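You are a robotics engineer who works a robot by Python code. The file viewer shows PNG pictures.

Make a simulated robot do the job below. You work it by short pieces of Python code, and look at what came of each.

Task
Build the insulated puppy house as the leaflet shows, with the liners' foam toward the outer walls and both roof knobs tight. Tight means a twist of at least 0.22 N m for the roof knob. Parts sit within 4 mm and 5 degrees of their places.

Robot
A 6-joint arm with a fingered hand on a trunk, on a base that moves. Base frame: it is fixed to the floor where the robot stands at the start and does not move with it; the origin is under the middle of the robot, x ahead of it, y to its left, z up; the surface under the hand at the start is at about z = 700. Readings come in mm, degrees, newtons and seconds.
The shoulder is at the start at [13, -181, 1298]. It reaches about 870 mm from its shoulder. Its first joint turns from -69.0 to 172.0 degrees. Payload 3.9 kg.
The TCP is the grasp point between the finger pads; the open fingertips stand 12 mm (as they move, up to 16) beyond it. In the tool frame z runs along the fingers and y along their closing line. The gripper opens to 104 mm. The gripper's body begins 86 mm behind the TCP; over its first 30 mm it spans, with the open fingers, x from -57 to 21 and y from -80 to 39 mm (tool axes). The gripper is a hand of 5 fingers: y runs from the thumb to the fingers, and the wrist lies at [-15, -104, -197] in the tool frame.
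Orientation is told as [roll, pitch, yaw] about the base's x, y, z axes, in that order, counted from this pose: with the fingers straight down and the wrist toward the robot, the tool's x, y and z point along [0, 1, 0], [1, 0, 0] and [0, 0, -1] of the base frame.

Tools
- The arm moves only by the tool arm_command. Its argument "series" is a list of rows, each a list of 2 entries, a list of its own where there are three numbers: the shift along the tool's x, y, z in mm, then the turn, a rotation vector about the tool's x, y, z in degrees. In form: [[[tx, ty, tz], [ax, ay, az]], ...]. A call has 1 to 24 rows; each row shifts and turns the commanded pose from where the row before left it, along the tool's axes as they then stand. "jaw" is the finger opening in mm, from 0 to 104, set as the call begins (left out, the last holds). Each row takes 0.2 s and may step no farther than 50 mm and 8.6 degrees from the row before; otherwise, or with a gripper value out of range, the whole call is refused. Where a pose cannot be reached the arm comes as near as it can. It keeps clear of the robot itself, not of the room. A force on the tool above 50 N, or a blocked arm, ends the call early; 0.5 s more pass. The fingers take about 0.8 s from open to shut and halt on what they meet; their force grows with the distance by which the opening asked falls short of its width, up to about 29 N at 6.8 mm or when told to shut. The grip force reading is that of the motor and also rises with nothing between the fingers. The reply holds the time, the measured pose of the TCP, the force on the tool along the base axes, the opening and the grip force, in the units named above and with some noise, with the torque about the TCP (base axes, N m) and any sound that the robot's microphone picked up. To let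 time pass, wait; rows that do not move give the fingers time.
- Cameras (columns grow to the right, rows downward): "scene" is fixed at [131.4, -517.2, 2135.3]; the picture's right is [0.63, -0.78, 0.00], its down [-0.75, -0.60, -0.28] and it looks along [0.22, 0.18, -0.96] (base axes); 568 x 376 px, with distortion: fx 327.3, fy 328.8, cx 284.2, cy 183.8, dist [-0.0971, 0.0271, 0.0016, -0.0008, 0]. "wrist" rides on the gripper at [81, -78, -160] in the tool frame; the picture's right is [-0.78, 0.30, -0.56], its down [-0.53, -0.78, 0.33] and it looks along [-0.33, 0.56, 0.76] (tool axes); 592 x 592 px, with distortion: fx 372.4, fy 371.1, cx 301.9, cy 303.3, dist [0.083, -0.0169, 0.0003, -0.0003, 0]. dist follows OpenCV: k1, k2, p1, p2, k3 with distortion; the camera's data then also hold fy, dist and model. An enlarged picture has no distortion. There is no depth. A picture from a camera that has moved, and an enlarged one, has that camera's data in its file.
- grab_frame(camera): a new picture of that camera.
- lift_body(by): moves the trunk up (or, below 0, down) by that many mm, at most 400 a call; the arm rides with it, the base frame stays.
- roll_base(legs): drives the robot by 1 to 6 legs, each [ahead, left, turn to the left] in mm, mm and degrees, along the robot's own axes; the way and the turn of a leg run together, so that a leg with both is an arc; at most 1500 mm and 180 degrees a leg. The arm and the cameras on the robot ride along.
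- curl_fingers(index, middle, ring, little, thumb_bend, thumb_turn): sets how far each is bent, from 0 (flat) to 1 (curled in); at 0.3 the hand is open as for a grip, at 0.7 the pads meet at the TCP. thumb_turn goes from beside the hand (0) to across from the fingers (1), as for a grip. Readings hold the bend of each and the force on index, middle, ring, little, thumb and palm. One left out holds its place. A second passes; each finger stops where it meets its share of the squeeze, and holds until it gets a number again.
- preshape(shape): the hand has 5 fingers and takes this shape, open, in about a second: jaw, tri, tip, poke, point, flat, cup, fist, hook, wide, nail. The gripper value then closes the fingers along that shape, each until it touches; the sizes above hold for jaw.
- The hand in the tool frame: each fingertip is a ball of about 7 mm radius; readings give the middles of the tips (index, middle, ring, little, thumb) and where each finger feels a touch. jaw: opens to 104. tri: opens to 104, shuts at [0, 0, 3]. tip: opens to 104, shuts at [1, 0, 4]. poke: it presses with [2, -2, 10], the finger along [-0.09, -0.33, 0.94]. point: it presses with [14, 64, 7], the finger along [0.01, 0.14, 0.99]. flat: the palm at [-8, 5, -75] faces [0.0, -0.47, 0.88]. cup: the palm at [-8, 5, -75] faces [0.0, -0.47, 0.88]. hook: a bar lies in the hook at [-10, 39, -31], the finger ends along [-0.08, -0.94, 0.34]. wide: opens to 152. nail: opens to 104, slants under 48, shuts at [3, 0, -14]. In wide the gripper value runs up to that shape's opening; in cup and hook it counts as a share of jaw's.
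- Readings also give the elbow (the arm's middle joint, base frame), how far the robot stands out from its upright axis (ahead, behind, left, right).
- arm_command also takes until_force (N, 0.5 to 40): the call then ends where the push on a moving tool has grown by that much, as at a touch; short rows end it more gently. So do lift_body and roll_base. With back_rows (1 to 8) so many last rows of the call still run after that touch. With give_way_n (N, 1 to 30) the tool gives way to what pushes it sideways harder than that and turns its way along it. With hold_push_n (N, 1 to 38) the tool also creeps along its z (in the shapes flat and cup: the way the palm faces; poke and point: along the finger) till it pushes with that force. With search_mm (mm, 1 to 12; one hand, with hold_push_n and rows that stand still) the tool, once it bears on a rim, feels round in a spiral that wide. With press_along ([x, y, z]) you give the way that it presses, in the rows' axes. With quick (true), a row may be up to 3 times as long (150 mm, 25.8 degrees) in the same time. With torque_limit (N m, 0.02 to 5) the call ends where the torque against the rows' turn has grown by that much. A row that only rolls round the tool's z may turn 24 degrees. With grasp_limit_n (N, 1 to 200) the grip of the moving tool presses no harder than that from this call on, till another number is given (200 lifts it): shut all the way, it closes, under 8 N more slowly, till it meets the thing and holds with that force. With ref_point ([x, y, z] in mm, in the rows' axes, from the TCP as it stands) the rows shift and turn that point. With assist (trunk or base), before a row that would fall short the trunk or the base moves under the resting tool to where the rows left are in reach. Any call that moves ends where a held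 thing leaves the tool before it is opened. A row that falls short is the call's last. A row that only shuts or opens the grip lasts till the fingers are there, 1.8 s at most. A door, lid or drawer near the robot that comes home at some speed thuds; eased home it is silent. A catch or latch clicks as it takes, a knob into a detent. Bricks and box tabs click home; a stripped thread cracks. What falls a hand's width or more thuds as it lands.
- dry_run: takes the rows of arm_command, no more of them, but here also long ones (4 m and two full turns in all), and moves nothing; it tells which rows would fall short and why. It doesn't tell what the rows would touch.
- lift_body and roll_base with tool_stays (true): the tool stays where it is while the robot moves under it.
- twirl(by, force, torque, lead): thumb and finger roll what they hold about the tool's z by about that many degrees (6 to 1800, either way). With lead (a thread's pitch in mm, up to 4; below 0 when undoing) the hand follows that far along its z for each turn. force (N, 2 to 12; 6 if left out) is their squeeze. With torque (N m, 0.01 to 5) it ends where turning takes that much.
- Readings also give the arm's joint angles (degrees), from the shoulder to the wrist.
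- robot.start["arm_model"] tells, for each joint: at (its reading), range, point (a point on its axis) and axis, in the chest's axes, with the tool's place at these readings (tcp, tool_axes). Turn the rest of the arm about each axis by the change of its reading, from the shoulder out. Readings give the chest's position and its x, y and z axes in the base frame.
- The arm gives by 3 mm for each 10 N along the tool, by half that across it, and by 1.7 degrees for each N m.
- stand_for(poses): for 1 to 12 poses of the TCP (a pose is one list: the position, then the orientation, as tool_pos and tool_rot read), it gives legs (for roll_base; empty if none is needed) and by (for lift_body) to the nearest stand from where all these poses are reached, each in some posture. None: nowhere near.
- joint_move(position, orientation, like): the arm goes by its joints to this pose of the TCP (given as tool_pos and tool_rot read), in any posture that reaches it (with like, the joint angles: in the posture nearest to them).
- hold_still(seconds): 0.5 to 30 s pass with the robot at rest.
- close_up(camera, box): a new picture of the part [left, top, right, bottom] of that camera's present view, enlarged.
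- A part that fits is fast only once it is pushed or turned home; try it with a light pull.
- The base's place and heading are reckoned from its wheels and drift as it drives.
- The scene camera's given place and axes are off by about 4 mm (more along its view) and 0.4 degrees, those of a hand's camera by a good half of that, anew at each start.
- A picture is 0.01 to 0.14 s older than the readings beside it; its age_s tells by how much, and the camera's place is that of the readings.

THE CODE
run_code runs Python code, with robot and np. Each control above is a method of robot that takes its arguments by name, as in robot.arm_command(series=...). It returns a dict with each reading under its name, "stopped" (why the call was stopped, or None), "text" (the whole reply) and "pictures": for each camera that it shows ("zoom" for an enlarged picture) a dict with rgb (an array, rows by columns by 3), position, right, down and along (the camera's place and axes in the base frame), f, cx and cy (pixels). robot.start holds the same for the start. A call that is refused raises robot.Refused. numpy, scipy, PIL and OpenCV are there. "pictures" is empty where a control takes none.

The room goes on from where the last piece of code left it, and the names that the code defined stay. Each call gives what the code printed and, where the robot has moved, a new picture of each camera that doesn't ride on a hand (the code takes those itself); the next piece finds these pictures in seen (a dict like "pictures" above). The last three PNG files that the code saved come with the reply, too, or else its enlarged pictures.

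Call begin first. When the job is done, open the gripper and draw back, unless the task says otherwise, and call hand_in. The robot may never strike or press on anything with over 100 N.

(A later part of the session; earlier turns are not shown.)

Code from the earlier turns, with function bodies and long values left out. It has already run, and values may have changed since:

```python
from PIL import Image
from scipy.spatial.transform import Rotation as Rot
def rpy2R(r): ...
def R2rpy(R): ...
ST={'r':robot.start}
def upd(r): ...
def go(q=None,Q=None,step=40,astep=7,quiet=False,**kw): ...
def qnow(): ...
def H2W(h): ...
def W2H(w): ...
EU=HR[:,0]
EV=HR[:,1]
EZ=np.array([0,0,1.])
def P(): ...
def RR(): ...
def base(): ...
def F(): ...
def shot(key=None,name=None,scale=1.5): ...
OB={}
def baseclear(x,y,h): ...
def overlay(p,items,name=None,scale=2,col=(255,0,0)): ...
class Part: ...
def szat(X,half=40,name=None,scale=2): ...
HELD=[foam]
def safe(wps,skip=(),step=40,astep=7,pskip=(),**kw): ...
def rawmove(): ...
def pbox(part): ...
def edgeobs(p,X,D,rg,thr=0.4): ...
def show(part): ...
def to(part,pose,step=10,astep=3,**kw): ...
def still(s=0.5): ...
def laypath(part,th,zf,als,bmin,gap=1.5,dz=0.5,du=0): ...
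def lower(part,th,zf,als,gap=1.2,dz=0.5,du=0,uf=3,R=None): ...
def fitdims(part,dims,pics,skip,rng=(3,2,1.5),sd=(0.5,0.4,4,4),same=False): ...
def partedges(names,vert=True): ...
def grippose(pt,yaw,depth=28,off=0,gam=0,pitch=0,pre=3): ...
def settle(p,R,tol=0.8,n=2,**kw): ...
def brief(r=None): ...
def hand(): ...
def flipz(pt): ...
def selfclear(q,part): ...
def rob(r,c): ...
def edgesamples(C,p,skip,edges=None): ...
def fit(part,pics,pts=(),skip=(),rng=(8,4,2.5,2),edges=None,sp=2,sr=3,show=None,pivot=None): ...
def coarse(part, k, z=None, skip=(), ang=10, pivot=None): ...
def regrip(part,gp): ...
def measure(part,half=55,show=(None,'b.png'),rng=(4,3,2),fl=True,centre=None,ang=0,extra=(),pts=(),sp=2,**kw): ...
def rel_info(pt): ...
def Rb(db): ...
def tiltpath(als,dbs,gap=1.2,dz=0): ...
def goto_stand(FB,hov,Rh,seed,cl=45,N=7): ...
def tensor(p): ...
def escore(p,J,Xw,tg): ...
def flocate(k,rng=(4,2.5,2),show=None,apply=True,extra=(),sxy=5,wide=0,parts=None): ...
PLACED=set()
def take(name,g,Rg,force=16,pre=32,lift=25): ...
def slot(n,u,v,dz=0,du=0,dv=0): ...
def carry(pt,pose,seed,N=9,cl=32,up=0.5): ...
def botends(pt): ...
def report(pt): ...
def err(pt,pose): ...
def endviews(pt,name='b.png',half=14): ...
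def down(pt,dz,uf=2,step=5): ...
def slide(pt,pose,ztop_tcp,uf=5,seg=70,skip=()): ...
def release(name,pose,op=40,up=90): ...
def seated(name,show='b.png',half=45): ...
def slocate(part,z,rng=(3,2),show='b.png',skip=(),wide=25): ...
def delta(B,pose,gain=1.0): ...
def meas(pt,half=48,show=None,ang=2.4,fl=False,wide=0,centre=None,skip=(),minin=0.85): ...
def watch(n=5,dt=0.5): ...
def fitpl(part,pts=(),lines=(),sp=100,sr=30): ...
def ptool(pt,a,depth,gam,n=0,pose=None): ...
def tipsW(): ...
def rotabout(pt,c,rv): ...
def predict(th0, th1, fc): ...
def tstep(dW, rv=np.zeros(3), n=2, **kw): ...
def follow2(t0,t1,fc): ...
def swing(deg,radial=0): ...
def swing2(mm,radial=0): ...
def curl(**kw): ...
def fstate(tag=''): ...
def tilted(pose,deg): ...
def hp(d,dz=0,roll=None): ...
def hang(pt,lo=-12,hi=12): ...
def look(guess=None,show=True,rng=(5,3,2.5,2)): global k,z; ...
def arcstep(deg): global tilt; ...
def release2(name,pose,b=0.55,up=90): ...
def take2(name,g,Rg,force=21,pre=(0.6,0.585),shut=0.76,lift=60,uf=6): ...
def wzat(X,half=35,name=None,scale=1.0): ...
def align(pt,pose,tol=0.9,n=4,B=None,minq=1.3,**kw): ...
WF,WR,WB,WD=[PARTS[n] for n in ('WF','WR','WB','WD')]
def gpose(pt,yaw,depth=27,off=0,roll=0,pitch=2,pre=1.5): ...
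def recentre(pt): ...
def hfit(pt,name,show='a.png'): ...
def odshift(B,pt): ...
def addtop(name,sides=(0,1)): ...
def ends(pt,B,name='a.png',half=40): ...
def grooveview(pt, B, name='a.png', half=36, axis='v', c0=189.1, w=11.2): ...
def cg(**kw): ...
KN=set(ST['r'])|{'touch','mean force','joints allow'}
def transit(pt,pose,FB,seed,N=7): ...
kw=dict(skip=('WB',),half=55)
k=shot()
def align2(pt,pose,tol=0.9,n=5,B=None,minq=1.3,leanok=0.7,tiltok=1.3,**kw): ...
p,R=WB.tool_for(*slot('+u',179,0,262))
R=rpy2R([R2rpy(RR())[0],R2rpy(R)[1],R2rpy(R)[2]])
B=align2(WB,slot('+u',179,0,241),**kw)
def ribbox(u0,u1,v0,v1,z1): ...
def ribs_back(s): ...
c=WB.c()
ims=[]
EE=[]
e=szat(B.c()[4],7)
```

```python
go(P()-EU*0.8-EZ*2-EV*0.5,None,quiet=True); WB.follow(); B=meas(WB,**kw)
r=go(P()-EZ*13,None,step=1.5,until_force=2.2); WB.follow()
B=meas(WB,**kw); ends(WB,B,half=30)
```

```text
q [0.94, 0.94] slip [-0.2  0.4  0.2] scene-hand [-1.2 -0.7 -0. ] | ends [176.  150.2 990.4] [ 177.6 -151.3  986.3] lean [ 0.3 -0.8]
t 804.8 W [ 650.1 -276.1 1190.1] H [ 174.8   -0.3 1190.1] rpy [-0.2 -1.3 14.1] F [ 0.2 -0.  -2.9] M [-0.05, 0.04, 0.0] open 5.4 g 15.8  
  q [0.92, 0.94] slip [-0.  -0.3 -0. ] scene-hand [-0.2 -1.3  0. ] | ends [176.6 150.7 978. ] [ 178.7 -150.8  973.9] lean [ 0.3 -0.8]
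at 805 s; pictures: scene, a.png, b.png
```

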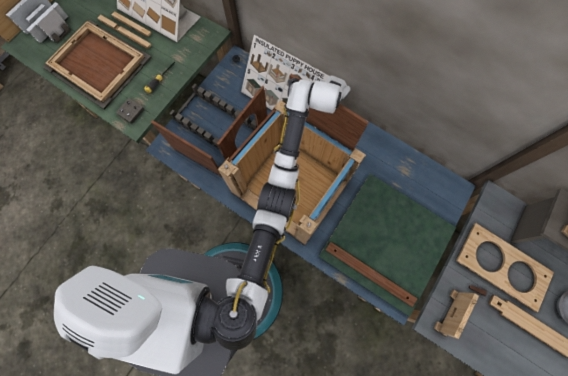

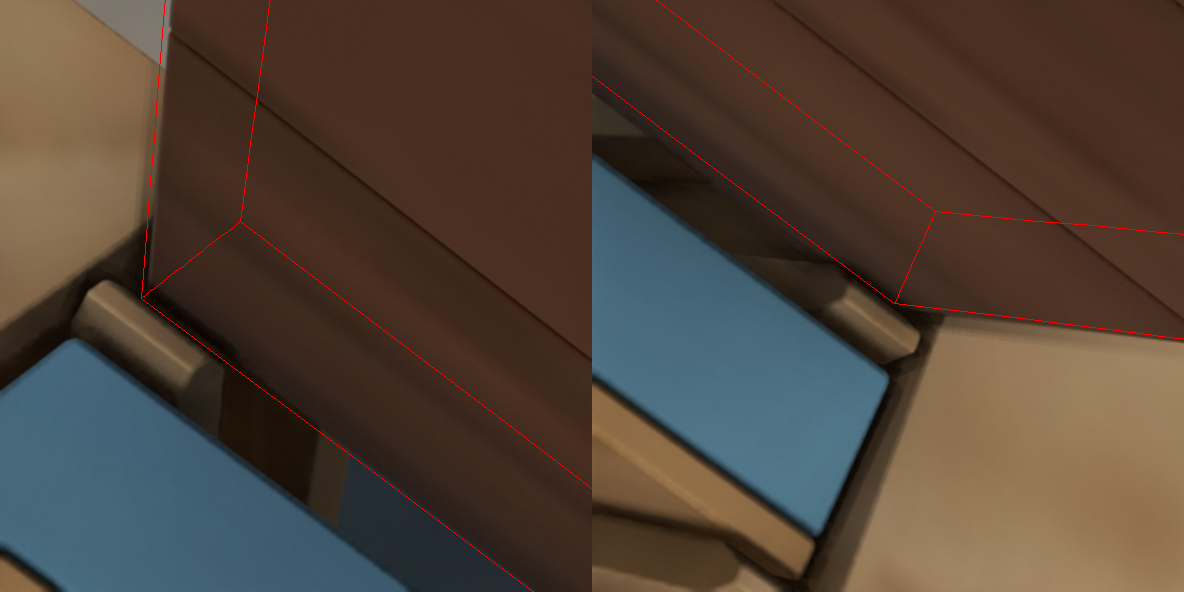

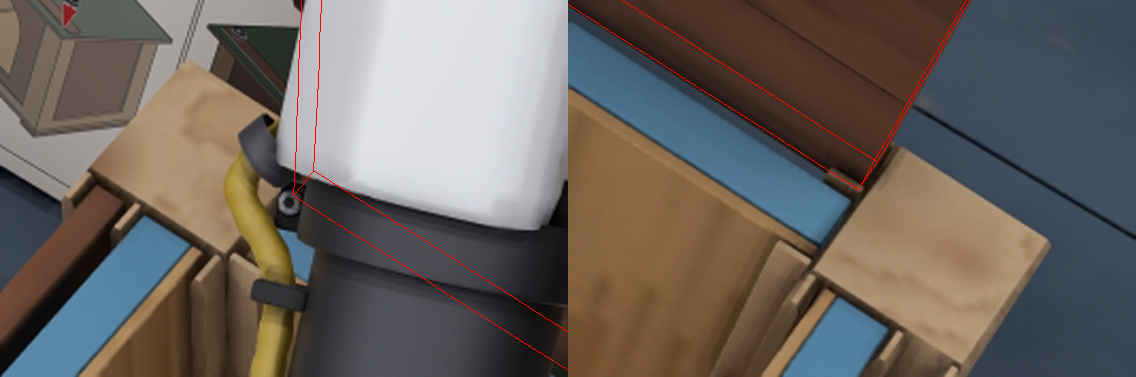

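```python
ok=down(WB,25,uf=2.5,step=3); B=meas(WB,**kw); assert ok and abs(np.degrees(B.R[:,2]@EV))<2
SL=slot('+u',179,0); r=slide(WB,slot('+u',178.7,0.5),991,uf=5); hand(); print(qnow(),W2H(tipsW()).round(1),(P()-WB.t)@WB.R)
```

```text
t 807.7 W [ 650.1 -276.4 1165.1] H [ 174.8   -0.6 1165.1] rpy [-0.2 -1.3 14.1] F [-0.1 -0.4 -3.7] M [-0.03, 0.0, -0.01] open 5.4 g 16.1  
  q [0.92, 0.95] slip [ 0.1 -0.5 -0.2] scene-hand [ 0.7 -1.9  0. ] | ends [179.3 150.4 952.4] [ 180.6 -151.1  948. ] lean [-0.4 -0.8]
  check: margin 28 err 0 sig 97 dq 3 arm 93 studR 8  q [ 57.   5.  55.  -4. -75.  10.]
t 811.5 W [ 651.7 -275.  1093.8] H [ 176.5    0.7 1093.8] rpy [-0.2 -1.2 14.2] F [-0.2 -0.8 -3.6] M [0.03, 0.01, -0.03] open 5.4 g 16.6  
  check: margin 28 err 0 sig 85 dq 3 arm 77 postFR 8  q [ 53.   5.  50.  -4. -65.  11.]
t 814.9 W [ 647.9 -274.1 1024.7] H [ 172.8    1.7 1024.7] rpy [-0.  -1.2 13.7] F [ 2.7 -0.1 -2.6] M [-0.01, 0.0, 0.04] open 5.3 g 17.5  
  check: margin 28 err 0 sig 77 dq 3 arm 46 LB 29  q [ 52.   5.  45.  -4. -60.  12.]
t 817.4 W [ 651.  -274.2  992.3] H [175.9   1.5 992.3] rpy [-0.4 -1.1 14. ] F [-0.3 -0.3 -0.2] M [0.01, 0.04, 0.0] open 5.3 g 18.4  
  open 5.3 g 18.4 ff [9.3, 7.7, 0.1, 0.0, 20.4, 0.1] touch [[7.7, 9.5, 2.9], [-8.8, 7.3, 0.0], None, None, [2.8, -2.9, 2.5]]
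[ 52.9   4.7  43.7  -5.1 -59.2  12. ] [[ 188.    11.9  989.5]
 [ 188.7   -6.2  992.2]
 [ 166.6  -24.2 1051. ]
 [ 173.4  -34.5 1054.4]
 [ 169.3    3.8  991.2]] [ -1.4  -3.9 214.2]
at 817 s; pictures: scene, 1163_zoom.png
```

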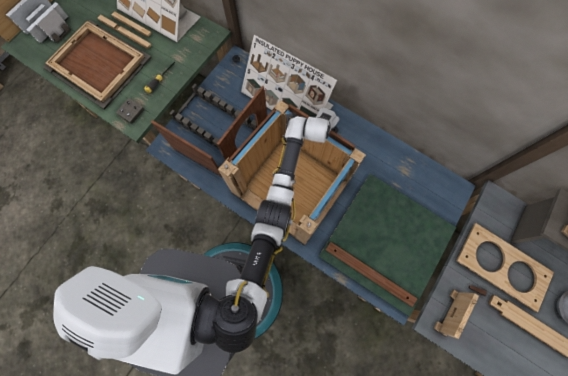

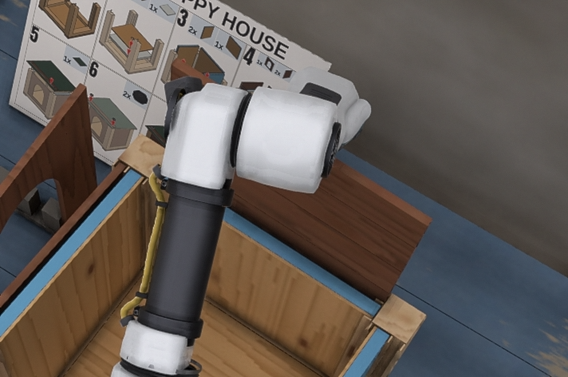

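```python
HELD.clear()
for f in (6,3,2,1):
    r=upd(robot.arm_command(series=[[[0,0,0],[0,0,0]]]*5,grasp_limit_n=f)); print(f,r['finger forces'],r['opening'],F(),r['stopped'],[(a,r[a]) for a in r if a not in KN])
    if max(r['finger forces'])<0.4: break
k=shot(None,'a.png',1.25)
```

```text
6 [6.0, 4.8, 0.1, 0.1, 15.9, 0.0] 6.4 [-0.1  0.7  0. ] None [("joints allow a turn about the tool's z of", [40.0, -30.0])]
3 [2.3, 2.4, 0.1, 0.0, 9.3, 0.0] 7.4 [-0.9  1.3  0.4] None [("joints allow a turn about the tool's z of", [40.0, -30.0])]
2 [0.0, 0.0, 0.1, 0.0, 0.0, 0.1] 2.4 [-0.1 -0.3 -0.8] stopped in row 5: the held thing left the tool; the commanded pose is now the measured one [("joints allow a turn about the tool's z of", [40.0, -30.0]), ('stopped in row 5', 'the held thing left the tool; the commanded pose is now the measured one')]
at 821 s; pictures: scene, a.png
```

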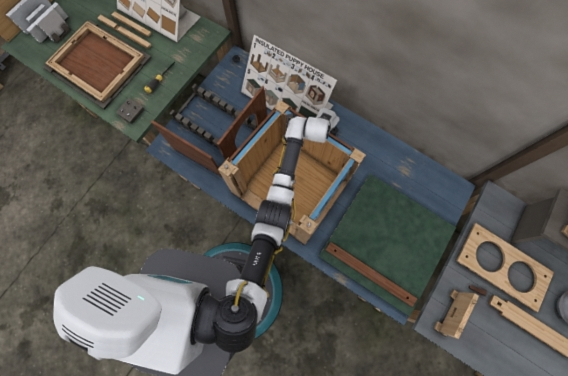

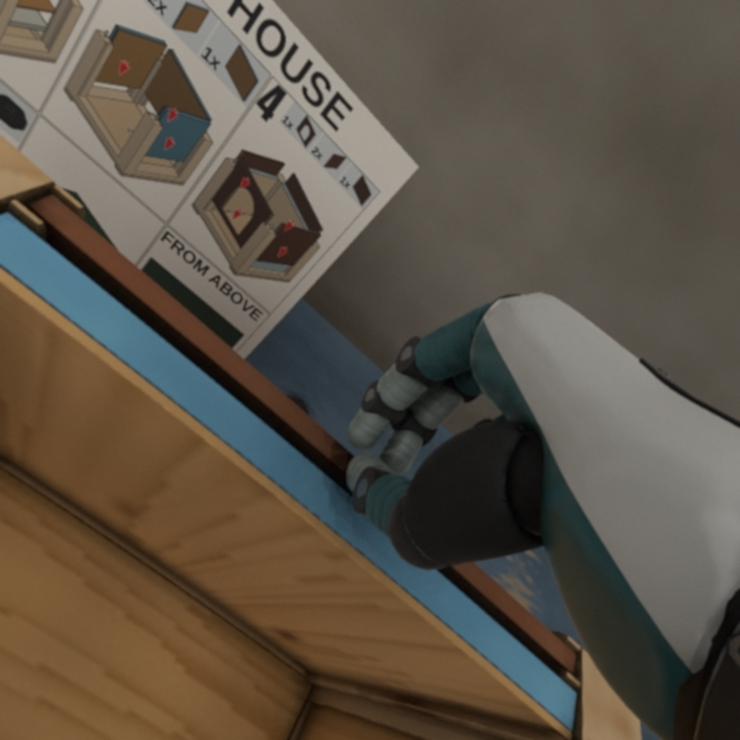

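```python
WB.R,WB.t=SL; WB.rel=None; safe([(P()+EZ*100,None)],step=20); OB['WB']=pbox(WB); PLACED.add('WB')
upd(robot.arm_command(series=[[[0,0,0],[0,0,0]]],grasp_limit_n=21)); cg(index=0.52,middle=0.52,thumb_bend=0.51)
k,z=seated('WB',half=55); overlay(k,[WB.c()],'a.png',1.25); addtop('WB')
```

```text
check: margin 28 err 0 sig 73 dq 3 arm 46 LB 29  q [ 57.   5.  54.  -4. -74.  10.]
t 822.8 W [ 650.3 -274.1 1090.2] H [ 175.2    1.7 1090.2] rpy [-0.5 -1.1 14. ] F [ 1.   0.7 -0.7] M [-0.02, 0.01, -0.01] open 2.4 g 0.2  
  curl [0.53, 0.52, 0.97, 0.96, 0.51, 1.0] ff [0.1, 0.0, 0.1, 0.0, 0.1, 0.0] open 48.3 F [0.7 0.  0.1]  []
  flocate: shift [ 0.  -1.2] yaw -0.13 dz 0.1 n 69 / 69 res 0.10
  fit: d [0.3 0.  0.7] rot [0.05, -0.04, -0.03] n ['37/38', '29/29'] res 0.20 inl 0.98
  top corners [[174.5, 150.7, 978.7], [184.0, 150.7, 978.7], [174.4, -150.9, 978.5], [183.9, -150.9, 978.5]]
at 825 s; pictures: scene, b.png, a.png
```

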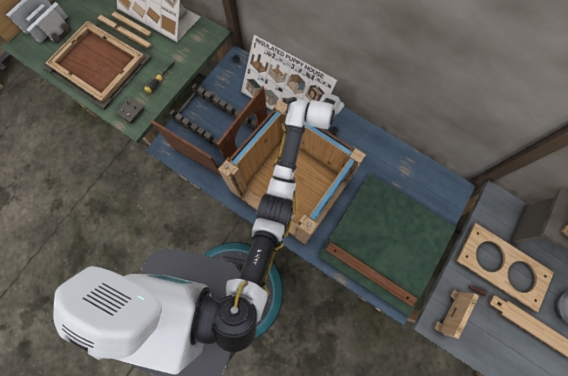

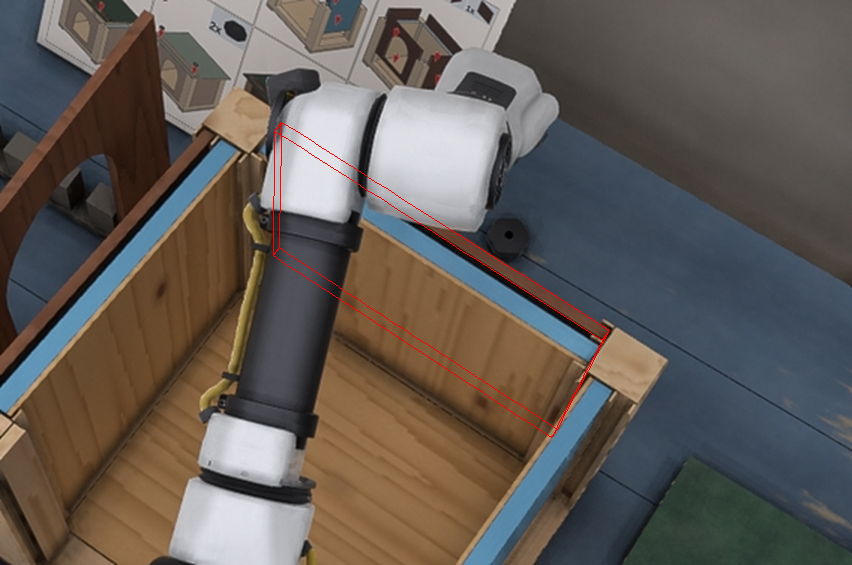

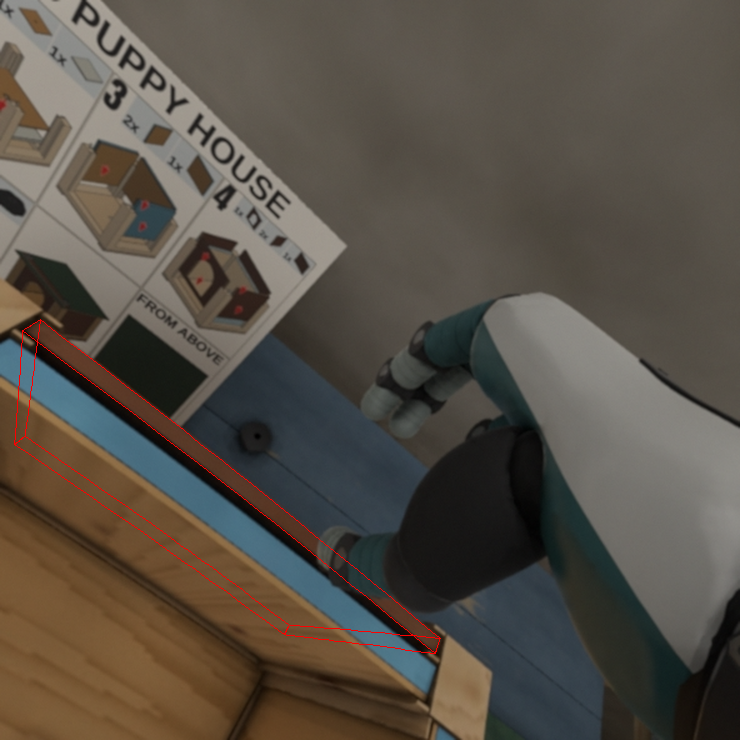

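```python
r=safe([(P()+EZ*120-EU*30,None)],step=30)
g,Rg=gpose(WD,95,depth=25,pitch=0,pre=4.5)
FB=(-10,-570,82); print(baseclear(*FB))
goto_stand(FB,g+EZ*250,Rg,[85,25,45,25,-98,-28])
still(); k=shot(); flocate(k,wide=16,show='a.png'); k=shot(); flocate(k); print(base())
r=safe([(g+EZ*65,Rg)],step=25); settle(g+EZ*65,Rg)
still(); k=shot(); flocate(k); z=szat(WD.c().mean(0),45)
A=Part(WD.loc,WD.R,WD.t); fit(A,[k,z],rng=(4,2.5,2),sp=2,sr=1,skip=('WD',),pivot=WD.c().mean(0),show=('b.png','c.png')); print(A.c().round(1)[[0,1,6,7]],WD.c().round(1)[[0,1,6,7]])
```

```text
check: margin 23 err 0 sig 95 dq 4 arm 94 studR 8  q [ 63.   5.  67.  -5. -92.   9.]
t 826.3 W [ 620.6 -277.2 1210.5] H [ 145.3    0.2 1210.5] rpy [-0.5 -1.2 13.9] F [-0.9  0.1  0. ] M [0.01, -0.01, 0.01] open 48.3 g 0.0  
83.55323431761553
hover q [ 69.   26.5  57.1  32.3 -95.5 -27.6] 0.007424862877430523
  check: margin 20 err 0 sig 77 dq 5 arm 116 studR 8  q [ 69.  27.  57.  33. -95. -28.]
t 828.6 W [ 649.4 -417.1 1216.3] H [ 166.4 -141.1 1216.3] rpy [ 0.1  0.  45.7] F [-0.7 -0.5  0.3] M [-0.02, 0.02, 0.01] open 48.3 g 0.0  
drive: arm 133 studR 8 part 1000000000  base 71
t 833.5 W [ 507.1   -4.1 1215.1] H [  46.9  279.  1215.1] rpy [ 0.1  0.1 99.4] F [-0.5  0.7 -0.5] M [-0.02, -0.01, -0.01] open 48.3 g 0.1  
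base [  -6.2 -569.7   81.9] stands out [701.0, 307.0, 284.0, 523.0]
  wide [83.7 -8.   3.   0.  27.1]
  flocate: shift [-5.9  2. ] yaw 0.21 dz 0.6 n 213 / 220 res 0.44
  flocate: shift [ 0.4 -0.2] yaw 0.05 dz 0.8 n 241 / 250 res 0.43
[  -9.5 -569.8   82.1]
  check: margin 20 err 0 sig 75 dq 3 arm 59 WR 29  q [ 52.  26.  53.  36. -76. -33.]
t 836.1 W [ 498.9   -2.1 1032.9] H [  38.8  281.5 1032.9] rpy [ 0.3  0.1 99.7] F [-0.7 -0.1  0.2] M [-0.02, -0.02, -0.03] open 48.3 g 0.1  
  flocate: shift [0.  0.3] yaw 0.08 dz 0.9 n 165 / 166 res 0.49
  fit: d [-0.2 -0.5 -0.4] rot [-0.12, 0.21, -0.21] n ['80/89', '76/77'] res 0.18 inl 0.97
[[353.2 -19.2 715.2]
 [354.2 -18.6 993.2]
 [652.8  16.2 714. ]
 [653.8  16.8 992. ]] [[354.  -19.  715. ]
 [354.  -19.  993. ]
 [653.4  17.5 715. ]
 [653.4  17.5 993. ]]
at 839 s; pictures: scene, a.png, b.png, c.png
```

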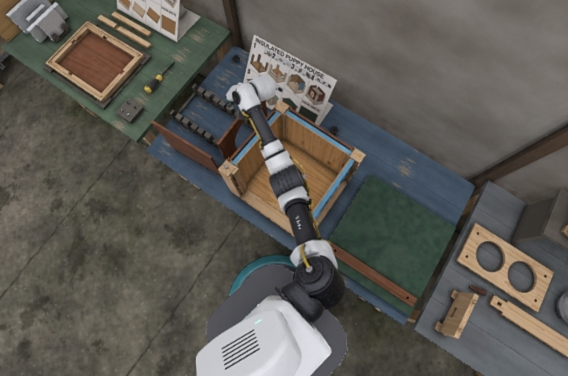

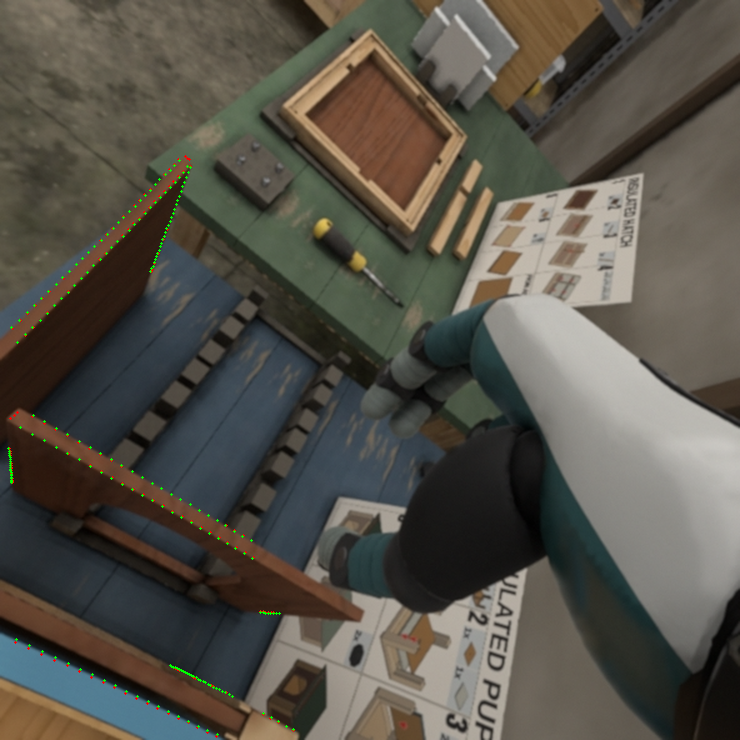

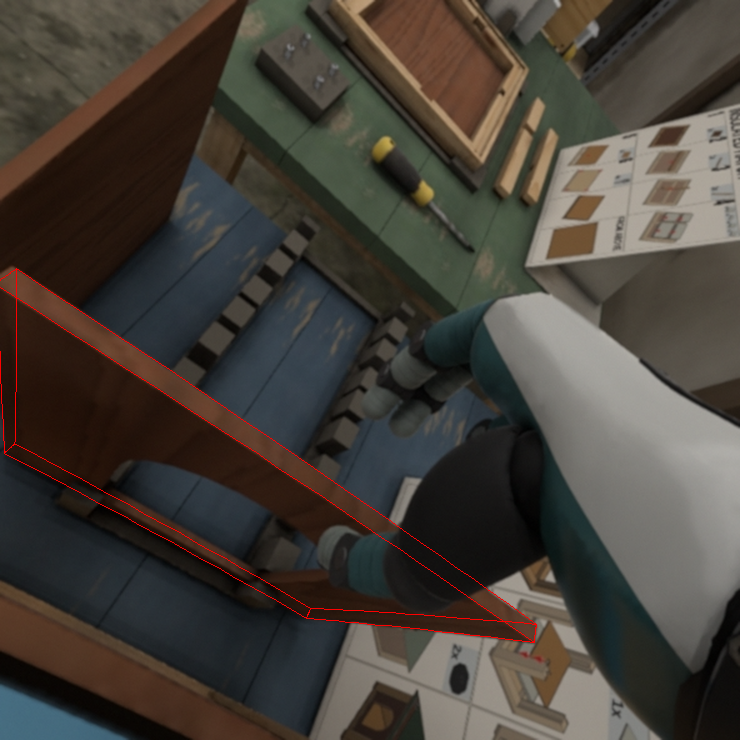

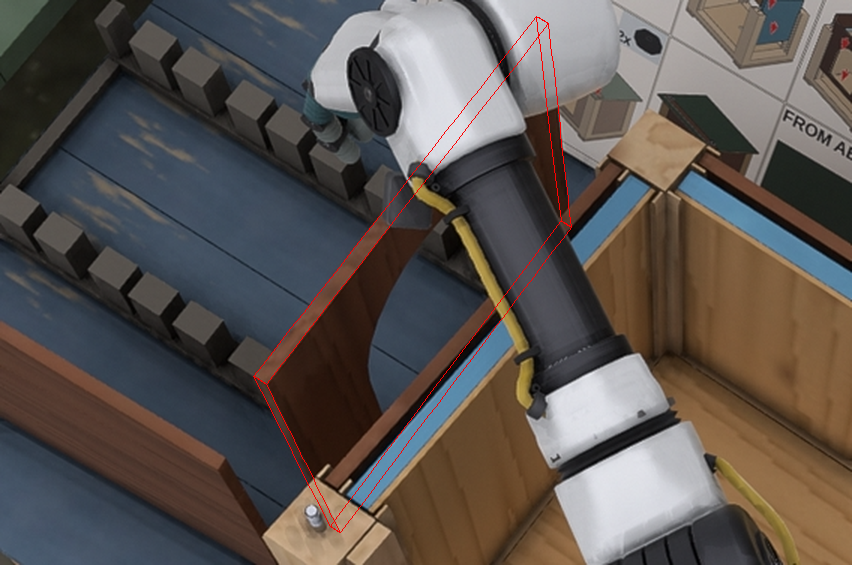

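```python
g,Rg=gpose(WD,95,depth=25,pitch=0,pre=4.5); g=g-Rg[:,1]*2
take2('WD',g,Rg,force=21,pre=(0.625,0.62),shut=0.8,lift=65,uf=10)
hfit(WD,'WD'); B=meas(WD,show=('a.png','b.png'),skip=('WD',))
```

```text
check: margin 39 err 0 sig 57 dq 4 arm 19 WR 28  q [ 51.  25.  44.  38. -67. -38.]
t 841.6 W [501.1  -3.6 967.9] H [ 41.  279.9 967.9] rpy [-0.1  0.2 99.5] F [0.  0.3 0.4] M [0.0, -0.02, 0.04] open 48.3 g 0.1  
  curl [0.62, 0.62, 0.97, 0.96, 0.62, 1.0] ff [0.0, 0.0, 0.0, 0.0, 0.0, 0.0] open 21.9 F [ 0.   0.  -0.3]  []
  curl [0.67, 0.69, 0.97, 0.96, 0.68, 1.0] ff [9.2, 8.7, 0.1, 0.0, 17.9, 0.0] open 5.3 F [ 0.5  0.1 -0.5]  []
  open 5.4 g 18.3 ff [9.2, 8.7, 0.1, 0.0, 18.1, 0.1] touch [[6.9, 7.7, 2.4], [-10.8, 6.9, 1.0], None, None, [1.0, -2.2, 2.2]]
  check: margin 39 err 0 sig 56 dq 4 arm 19 WR 28 part 42 WF q [ 51.  26.  54.  37. -76. -33.]
t 847.7 W [ 500.5   -4.6 1033.6] H [  40.3  278.9 1033.6] rpy [-0.1  0.  99.4] F [ 0.5 -0.3 -2.6] M [0.0, -0.01, -0.01] open 5.7 g 17.6  
  open 5.7 g 17.6 ff [9.6, 7.8, 0.0, 0.0, 17.7, 0.0] touch [[6.7, 9.2, 3.7], [-10.0, 7.1, 1.4], None, None, [1.0, -2.1, 1.1]]
  recentre 0.1
  coarse [-0.  -0.8 -3.2] score 21 (median 9)
  fit: d [-0.7  0.9  0.2] rot [-0.43, 0.08, 0.27] n ['108/109'] res 0.20 inl 0.98
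  gp [ -2.1  -3.2 252.6]
  q [0.95, 0.9] slip [-0.4 -0.  -0.1] scene-hand [0.7 1.2 0. ] | ends [-104.2  282.9  778.9] [197.2 276.9 782.9] lean [-0.8  0.7]
at 848 s; pictures: scene, a.png, b.png
```

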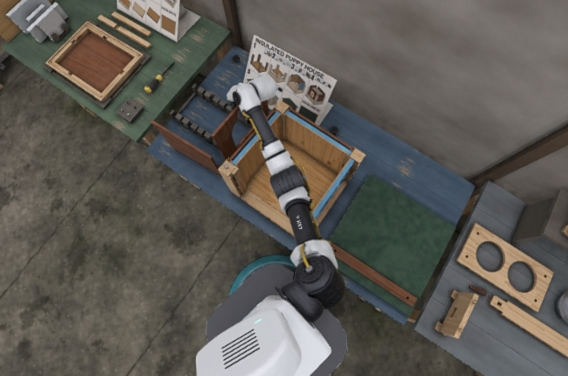

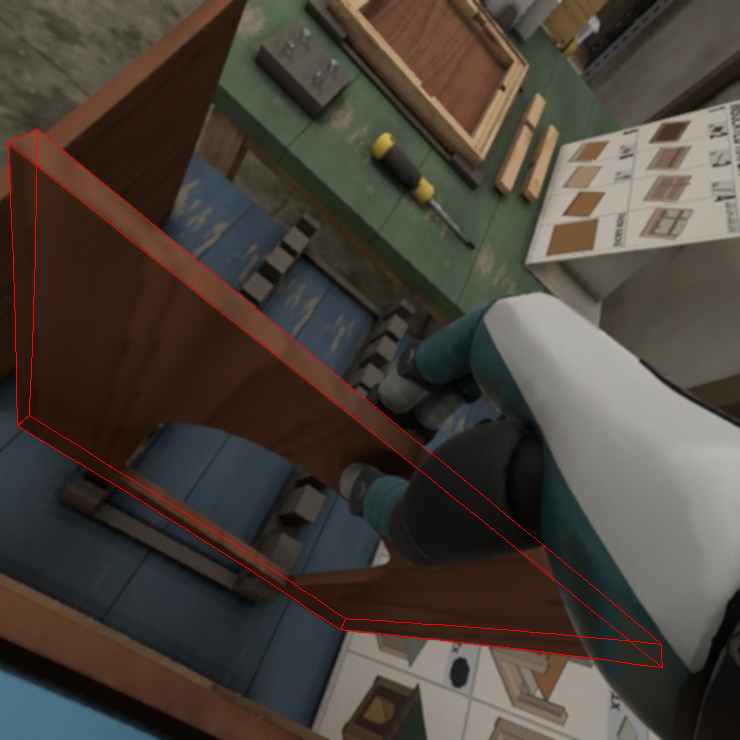

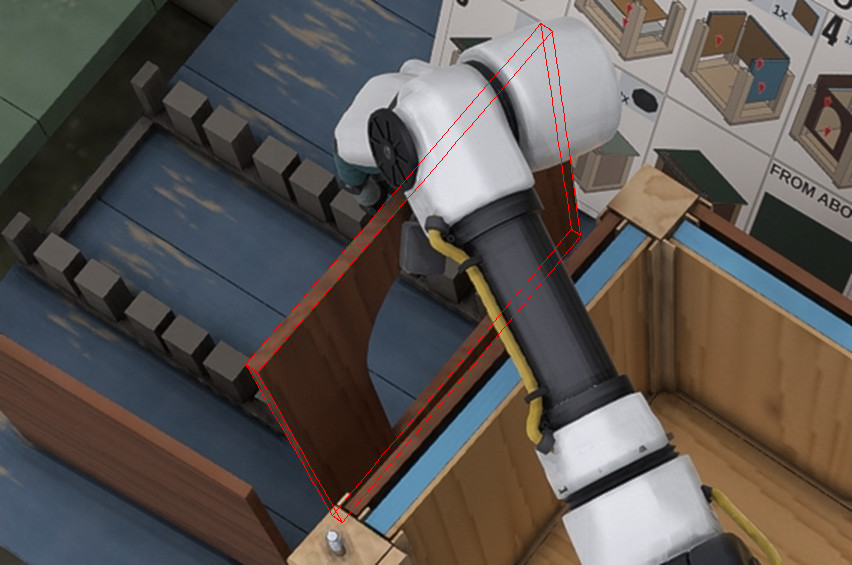

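```python
r=safe([(np.r_[P()[:2],1338],None)],step=20)
transit(WD,slot('+u',-190,0,337),(-450,-200,20),[88,12,40,0,-91,3])
still(1); hfit(WD,'WD'); kw=dict(skip=('WD',),half=60)
B=meas(WD,wide=16,**kw); odshift(B,WD)
k=shot(); flocate(k,show='c.png'); WD.follow()
B=meas(WD,show=('a.png','b.png'),**kw); hand()
```

```text
check: margin 14 err 0 sig 52 dq 5 arm 57 WR 29 part 42 WF q [  90.   24.   41.   24. -100.  -30.]
t 852.2 W [ 499.8   -1.5 1337. ] H [  39.8  282.1 1337. ] rpy [-0.1  0.  99.4] F [-0.6 -0.2 -2.4] M [0.0, 0.01, -0.01] open 5.7 g 17.8  
[  80.7   10.7   58.4    2.6 -101.2    0.8] 0.0030153246360080967 [ 0.5 -0.8 10.6] base 493.56186664528957
self 77 tilt 0.3786430271342753
  check: margin 14 err 0 sig 49 dq 5 arm 218 studL 8 part 81 WR q [  80.   11.   59.    3. -101.    1.]
t 854.9 W [ 419.6   33.7 1336.9] H [ -38.4  321.5 1336.9] rpy [ 0.7 -0.7 72.7] F [-0.4  1.4 -2.5] M [0.01, 0.0, -0.01] open 5.7 g 17.4  
  open 5.7 g 17.4 ff [9.7, 7.7, 0.1, 0.0, 17.6, 0.0] touch [[7.1, 8.8, 2.7], [-10.1, 7.1, 1.0], None, None, [1.0, -2.5, 1.6]]
drive: arm 214 studL 8 part 26 studL base 82
t 861.5 W [ 282.8 -292.7 1337.7] H [-192.8    3.2 1337.7] rpy [ 0.7 -0.7 11.2] F [ 0.   0.4 -3.1] M [0.01, 0.0, -0.01] open 5.3 g 17.0  
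base [-453.3 -203.5   20.3] stands out [708.0, 322.0, 297.0, 410.0]
  open 5.3 g 17.0 ff [9.4, 7.4, 0.0, 0.0, 16.8, 0.0] touch [[6.7, 10.4, 3.6], [-10.2, 6.0, 0.7], None, None, [1.3, -2.0, 0.8]]
  recentre -0.8
  coarse [-1.6 -0.  -3.2] score 27 (median 10)
  fit: d [ 0.8 -0.4 -0.7] rot [0.64, 0.18, 0.33] n ['111/113'] res 0.15 inl 0.97
  gp [ -0.6  -3.6 252.7]
  q [0.96, 0.83] slip [ 0.1 -0.3  0. ] scene-hand [ 3.6 -1.1  0. ] | ends [-180.1  147.2 1082.9] [-194. -154. 1086.] lean [0.3 0.6]
  flocate: shift [-1.2  2.1] yaw -0.10 dz 0.2 n 141 / 175 res 0.22
  q [0.95, 0.87] slip [ 0.1  0.1 -0. ] scene-hand [ 1.2 -2.   0.1] | ends [-180.5  147.3 1082.9] [-194.4 -153.8 1085.8] lean [0.4 0.5]
  open 5.3 g 16.8 ff [9.4, 7.4, 0.0, 0.0, 16.8, 0.0] touch [[7.5, 10.0, 2.7], [-9.5, 6.5, 1.6], None, None, [1.4, -1.5, 0.5]]
at 863 s; pictures: scene, c.png, a.png, b.png
```

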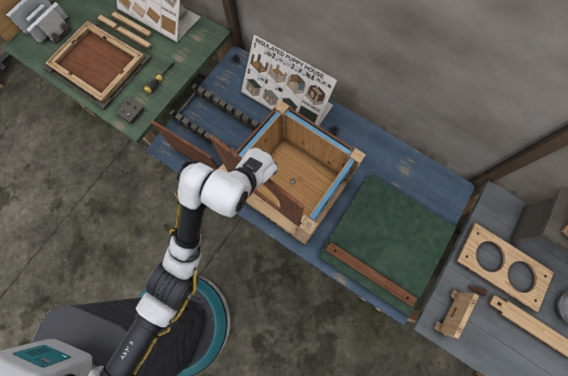

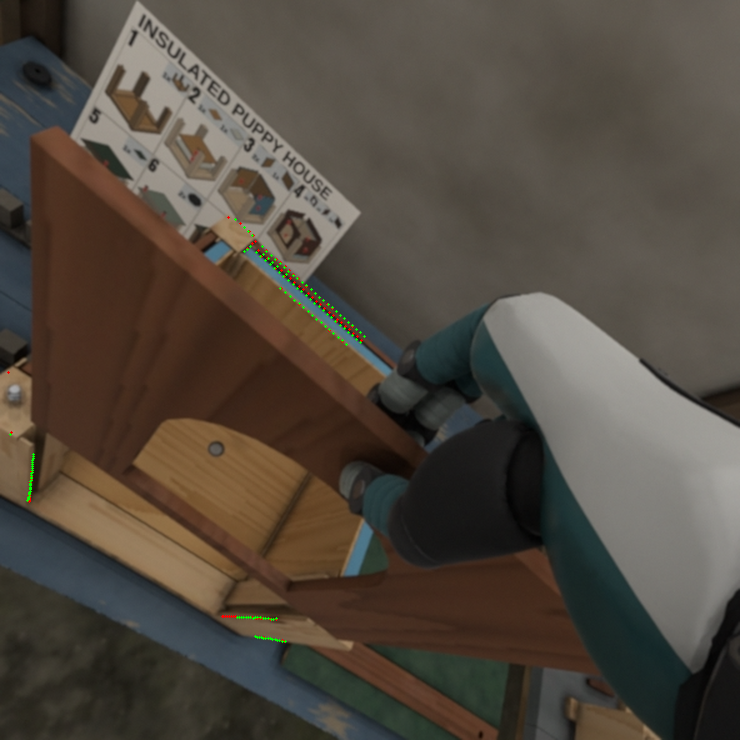

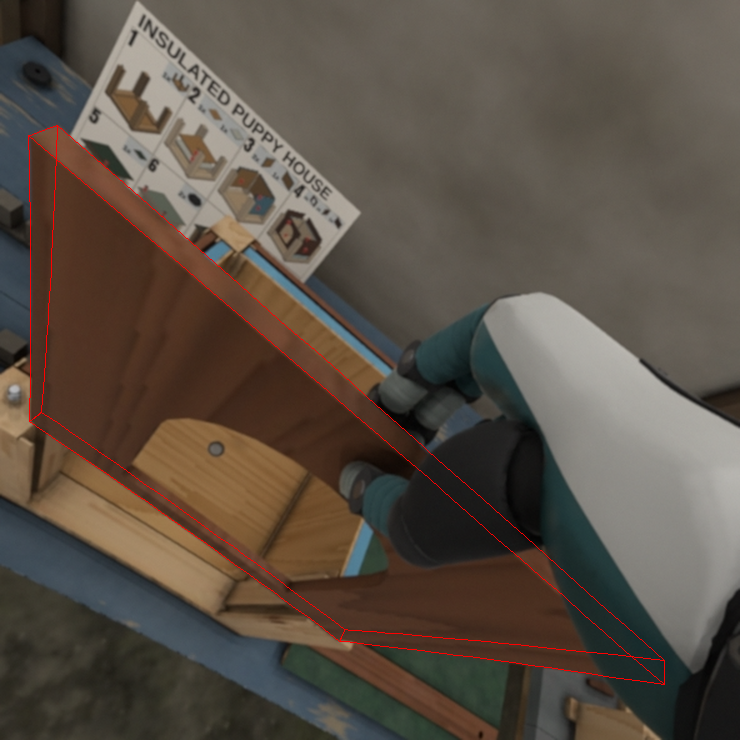

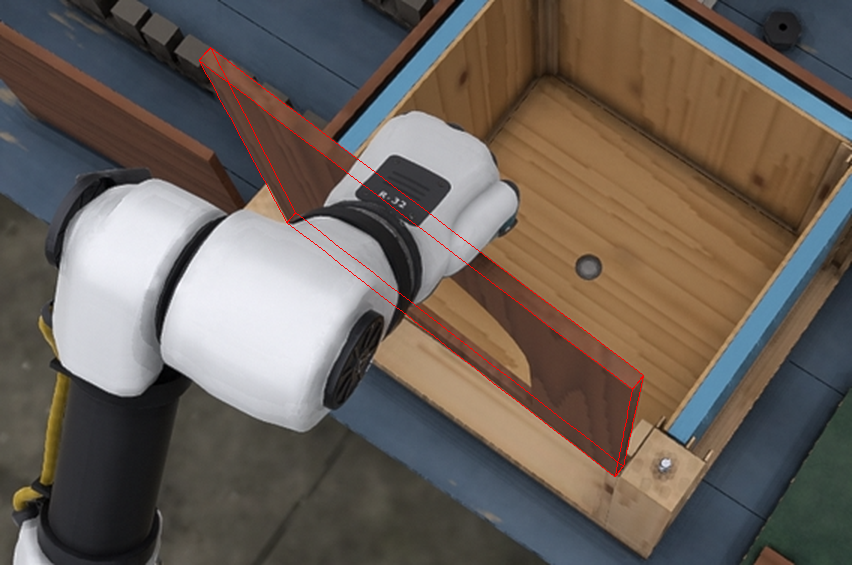

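```python
p,R=WD.tool_for(*slot('+u',-179,0,312)); R=rpy2R([R2rpy(RR())[0],R2rpy(R)[1],R2rpy(R)[2]])
r=safe([(p,R)],step=8,astep=1)
B=align2(WD,slot('+u',-179,0,291),**kw); hand()
def ribs_front(s): return [ribbox(-173.4,-168.5,s*142.3,s*152.3,1029),ribbox(-189.5,-184.6,s*142.3,s*152.3,1031)]
def ribview(pt,B,ribs,half=24):
    c=pt.c(); ims=[]
    for i,s in ((0,1),(4,-1)):
        e=wzat(c[i],half); im=overlay(e,ribs(s),None,1,col=(0,255,0)); ims.append(np.array(im))
    Image.fromarray(np.hstack(ims)).save('a.png')
    Image.fromarray(np.hstack([np.array(overlay(szat(B.c()[i],7),ribs(s),None,1,col=(0,255,0))) for i,s in ((0,1),(4,-1))])).save('b.png')
    print(W2H(c)[[0,4]].round(1).tolist(),W2H(B.c())[[0,4]].round(1).tolist())
ribview(WD,B,ribs_front)
```

```text
check: margin 14 err 0 sig 97 dq 3 arm 326 studR 34 part 19 studR q [ 78.  12.  59.   6. -99.  -1.]
t 864.6 W [ 294.  -293.4 1313.6] H [-181.6    1.8 1313.6] rpy [ 0.7 -1.1 13.2] F [-0.5 -0.7 -3.2] M [-0.01, -0.01, 0.03] open 5.3 g 16.2  
  q [0.97, 0.84] slip [-0.3  0.2  0.2] scene-hand [ 0.3 -2.3  0.1] | ends [-177.4  145.7 1058.5] [-179.5 -155.8 1062.9] lean [0.2 0.8]
  q [0.95, 0.88] slip [ 0.8 -0.2 -0.2] scene-hand [ 1.9 -2.1  0.1] | ends [-178.9  153.2 1038.8] [-178.7 -148.3 1039.8] lean [0.1 0.2]
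  q [0.96, 0.76] slip [-0.3  0.3 -0.2] scene-hand [-0.6 -3.5  0. ] | ends [-181.4  151.  1039.2] [-182.2 -150.5 1041.5] lean [0.7 0.4]
  q [0.97, 0.85] slip [ 0.2 -0.3  0.1] scene-hand [ 1.1 -1.7  0.1] | ends [-176.8  151.  1038.9] [-176.9 -150.5 1040.5] lean [-0.4  0.3]
  q [0.96, 0.84] slip [-0.1  0.2  0.2] scene-hand [ 0.6 -1.1  0.1] | ends [-178.2  150.2 1040.5] [-178.3 -151.3 1042.3] lean [-0.4  0.3]
  open 5.3 g 16.6 ff [9.4, 7.4, 0.1, 0.0, 16.8, 0.0] touch [[6.8, 9.8, 2.6], [-10.2, 6.4, 0.8], None, None, [1.5, -1.5, 1.2]]
[[-184.1, 151.3, 1040.3], [-182.7, -150.2, 1042.2]] [[-183.0, 150.2, 1040.4], [-183.1, -151.3, 1042.3]]
at 869 s; pictures: scene, a.png, b.png
```

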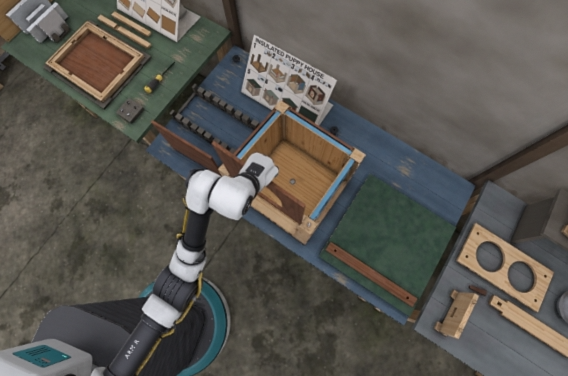

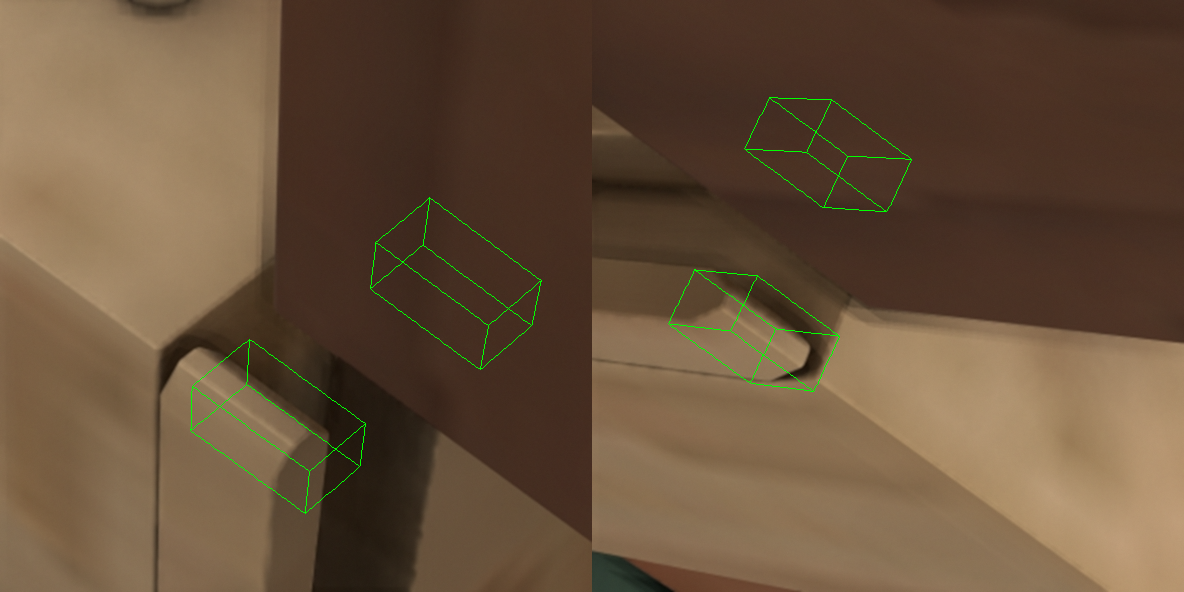

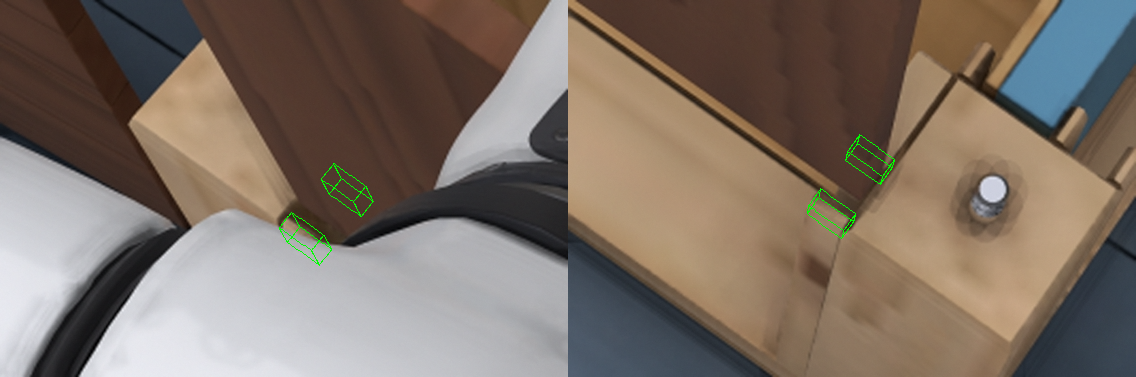

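```python
go(P()-EU*0.7-EZ*4+EV*1.0,None,quiet=True); WD.follow(); B=meas(WD,**kw)
e=W2H(B.t)[:2]-np.array([-179,0.3]); print(e)
if np.abs(e).max()>0.9: go(P()-(EU*e[0]+EV*e[1])*0.5-EZ*1,None,quiet=True); WD.follow(); B=meas(WD,**kw)
r=go(P()-EZ*13,None,step=1.5,until_force=2.2); WD.follow()
B=meas(WD,**kw); ends(WD,B,half=30)
```

```text
q [0.97, 0.64] slip [-0.1  0.  -0. ] scene-hand [ 0.8 -2.4 -0. ] | ends [-177.9  151.5 1035.9] [-178.3 -150.  1038.6] lean [-0.5  0.5]
[0.9 0.4]
t 872.6 W [ 289.9 -289.3 1276.4] H [-185.6    6.1 1276.4] rpy [ 0.5 -1.6 13.8] F [-0.3  0.  -3. ] M [0.03, -0.02, 0.02] open 5.3 g 16.6  
  q [0.96, 0.61] slip [-0.   0.1 -0.1] scene-hand [ 0.7 -2.2 -0. ] | ends [-178.7  151.5 1021.9] [-179.5 -149.9 1025.1] lean [-0.3  0.6]
at 873 s; pictures: scene, a.png, b.png
```

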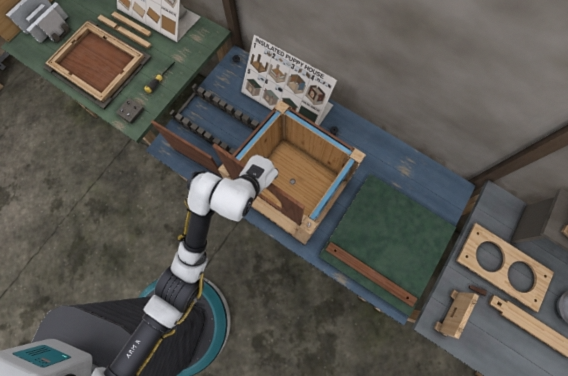

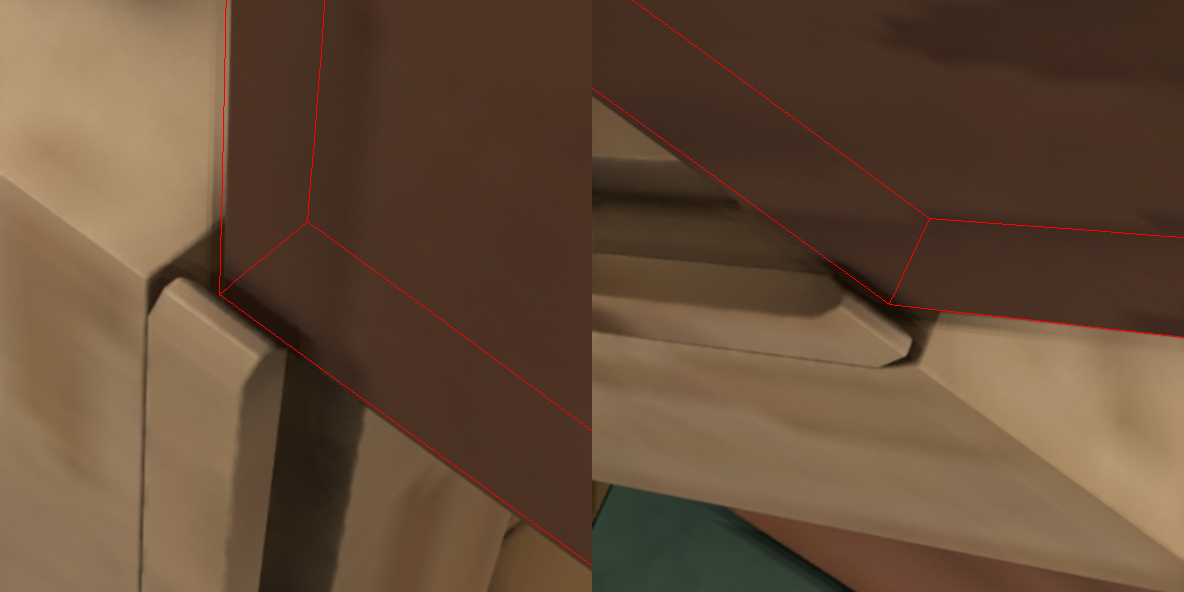

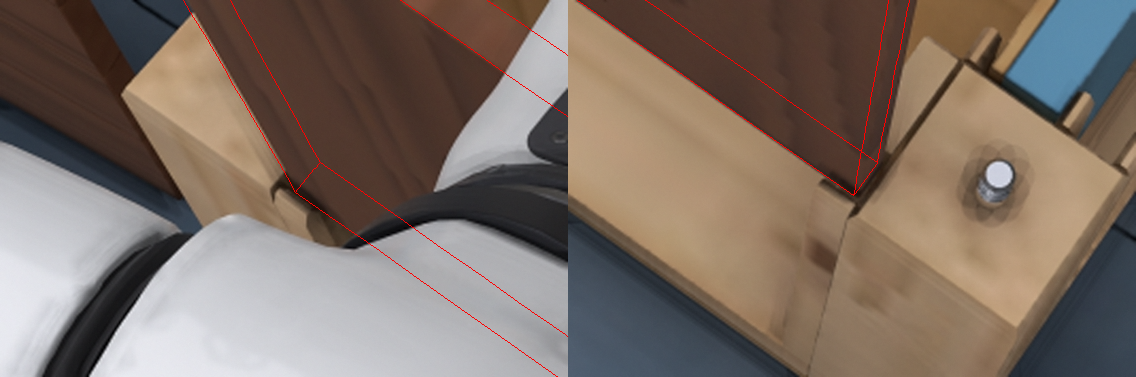

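```python
ok=down(WD,25,uf=2.5,step=3); B=meas(WD,**kw); assert ok and abs(np.degrees(B.R[:,2]@EV))<2
odshift(B,WD)
SL=slot('+u',-179,0); r=slide(WD,SL,996,uf=5); hand(); print(qnow(),(P()-WD.t)@WD.R)
```

```text
t 875.5 W [ 289.7 -290.  1252.3] H [-185.8    5.4 1252.3] rpy [ 0.5 -1.6 13.8] F [ 0.4  0.3 -3. ] M [-0.02, 0.0, 0.01] open 5.3 g 17.0  
  q [0.94, 0.89] slip [0.1 0.1 0.1] scene-hand [ 0.6 -2.2  0. ] | ends [-179.7  151.2  997.9] [-180.1 -150.2 1000.3] lean [-0.3  0.5]
  check: margin 19 err 0 sig 111 dq 3 arm 212 studR 34  q [ 60.  13.  69.   9. -90.   1.]
t 879.4 W [ 292.1 -294.  1182.1] H [-183.6    1.4 1182.1] rpy [ 0.5 -1.6 13.8] F [ 0.   0.3 -3.2] M [0.0, 0.0, 0.01] open 5.3 g 16.5  
  check: margin 25 err 0 sig 115 dq 3 arm 160 postFR 34  q [ 52.  13.  69.   9. -83.   1.]
t 883.0 W [ 292.6 -293.2 1110. ] H [-183.1    2.1 1110. ] rpy [ 0.5 -1.6 13.8] F [ 0.2 -0.4 -3.7] M [0.01, 0.01, -0.01] open 5.4 g 16.5  
  check: margin 33 err 0 sig 109 dq 3 arm 110 postFR 26  q [ 47.  13.  65.   9. -73.   1.]
t 886.5 W [ 293.5 -295.3 1039.8] H [-182.2   -0.  1039.8] rpy [ 0.5 -1.6 13.8] F [-2.4  0.3 -2.1] M [0.0, 0.0, 0.04] open 5.4 g 17.0  
  check: margin 35 err 0 sig 101 dq 3 arm 87 postFR 26  q [ 45.  12.  60.   9. -66.   1.]
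t 889.0 W [ 294.1 -294.1 1003.6] H [-181.6    1.1 1003.6] rpy [ 0.5 -1.6 13.8] F [-0.6  0.2 -2.1] M [0.0, 0.02, 0.02] open 5.4 g 16.9 STOP: stopped in row 9: the force on the tool changed by as much as was asked; the commanded pose now lies on the row's line, as far along as the tool got
  open 5.4 g 16.9 ff [9.2, 8.1, 0.1, 0.1, 17.7, 0.1] touch [[7.3, 8.5, 3.5], [-10.2, 6.3, -0.2], None, None, [2.0, -1.6, 0.9]]
[ 45.2  11.9  61.    8.7 -67.9   0.7] [ -0.8  -4.1 253.2]
at 889 s; pictures: scene, 1258_zoom.png
```

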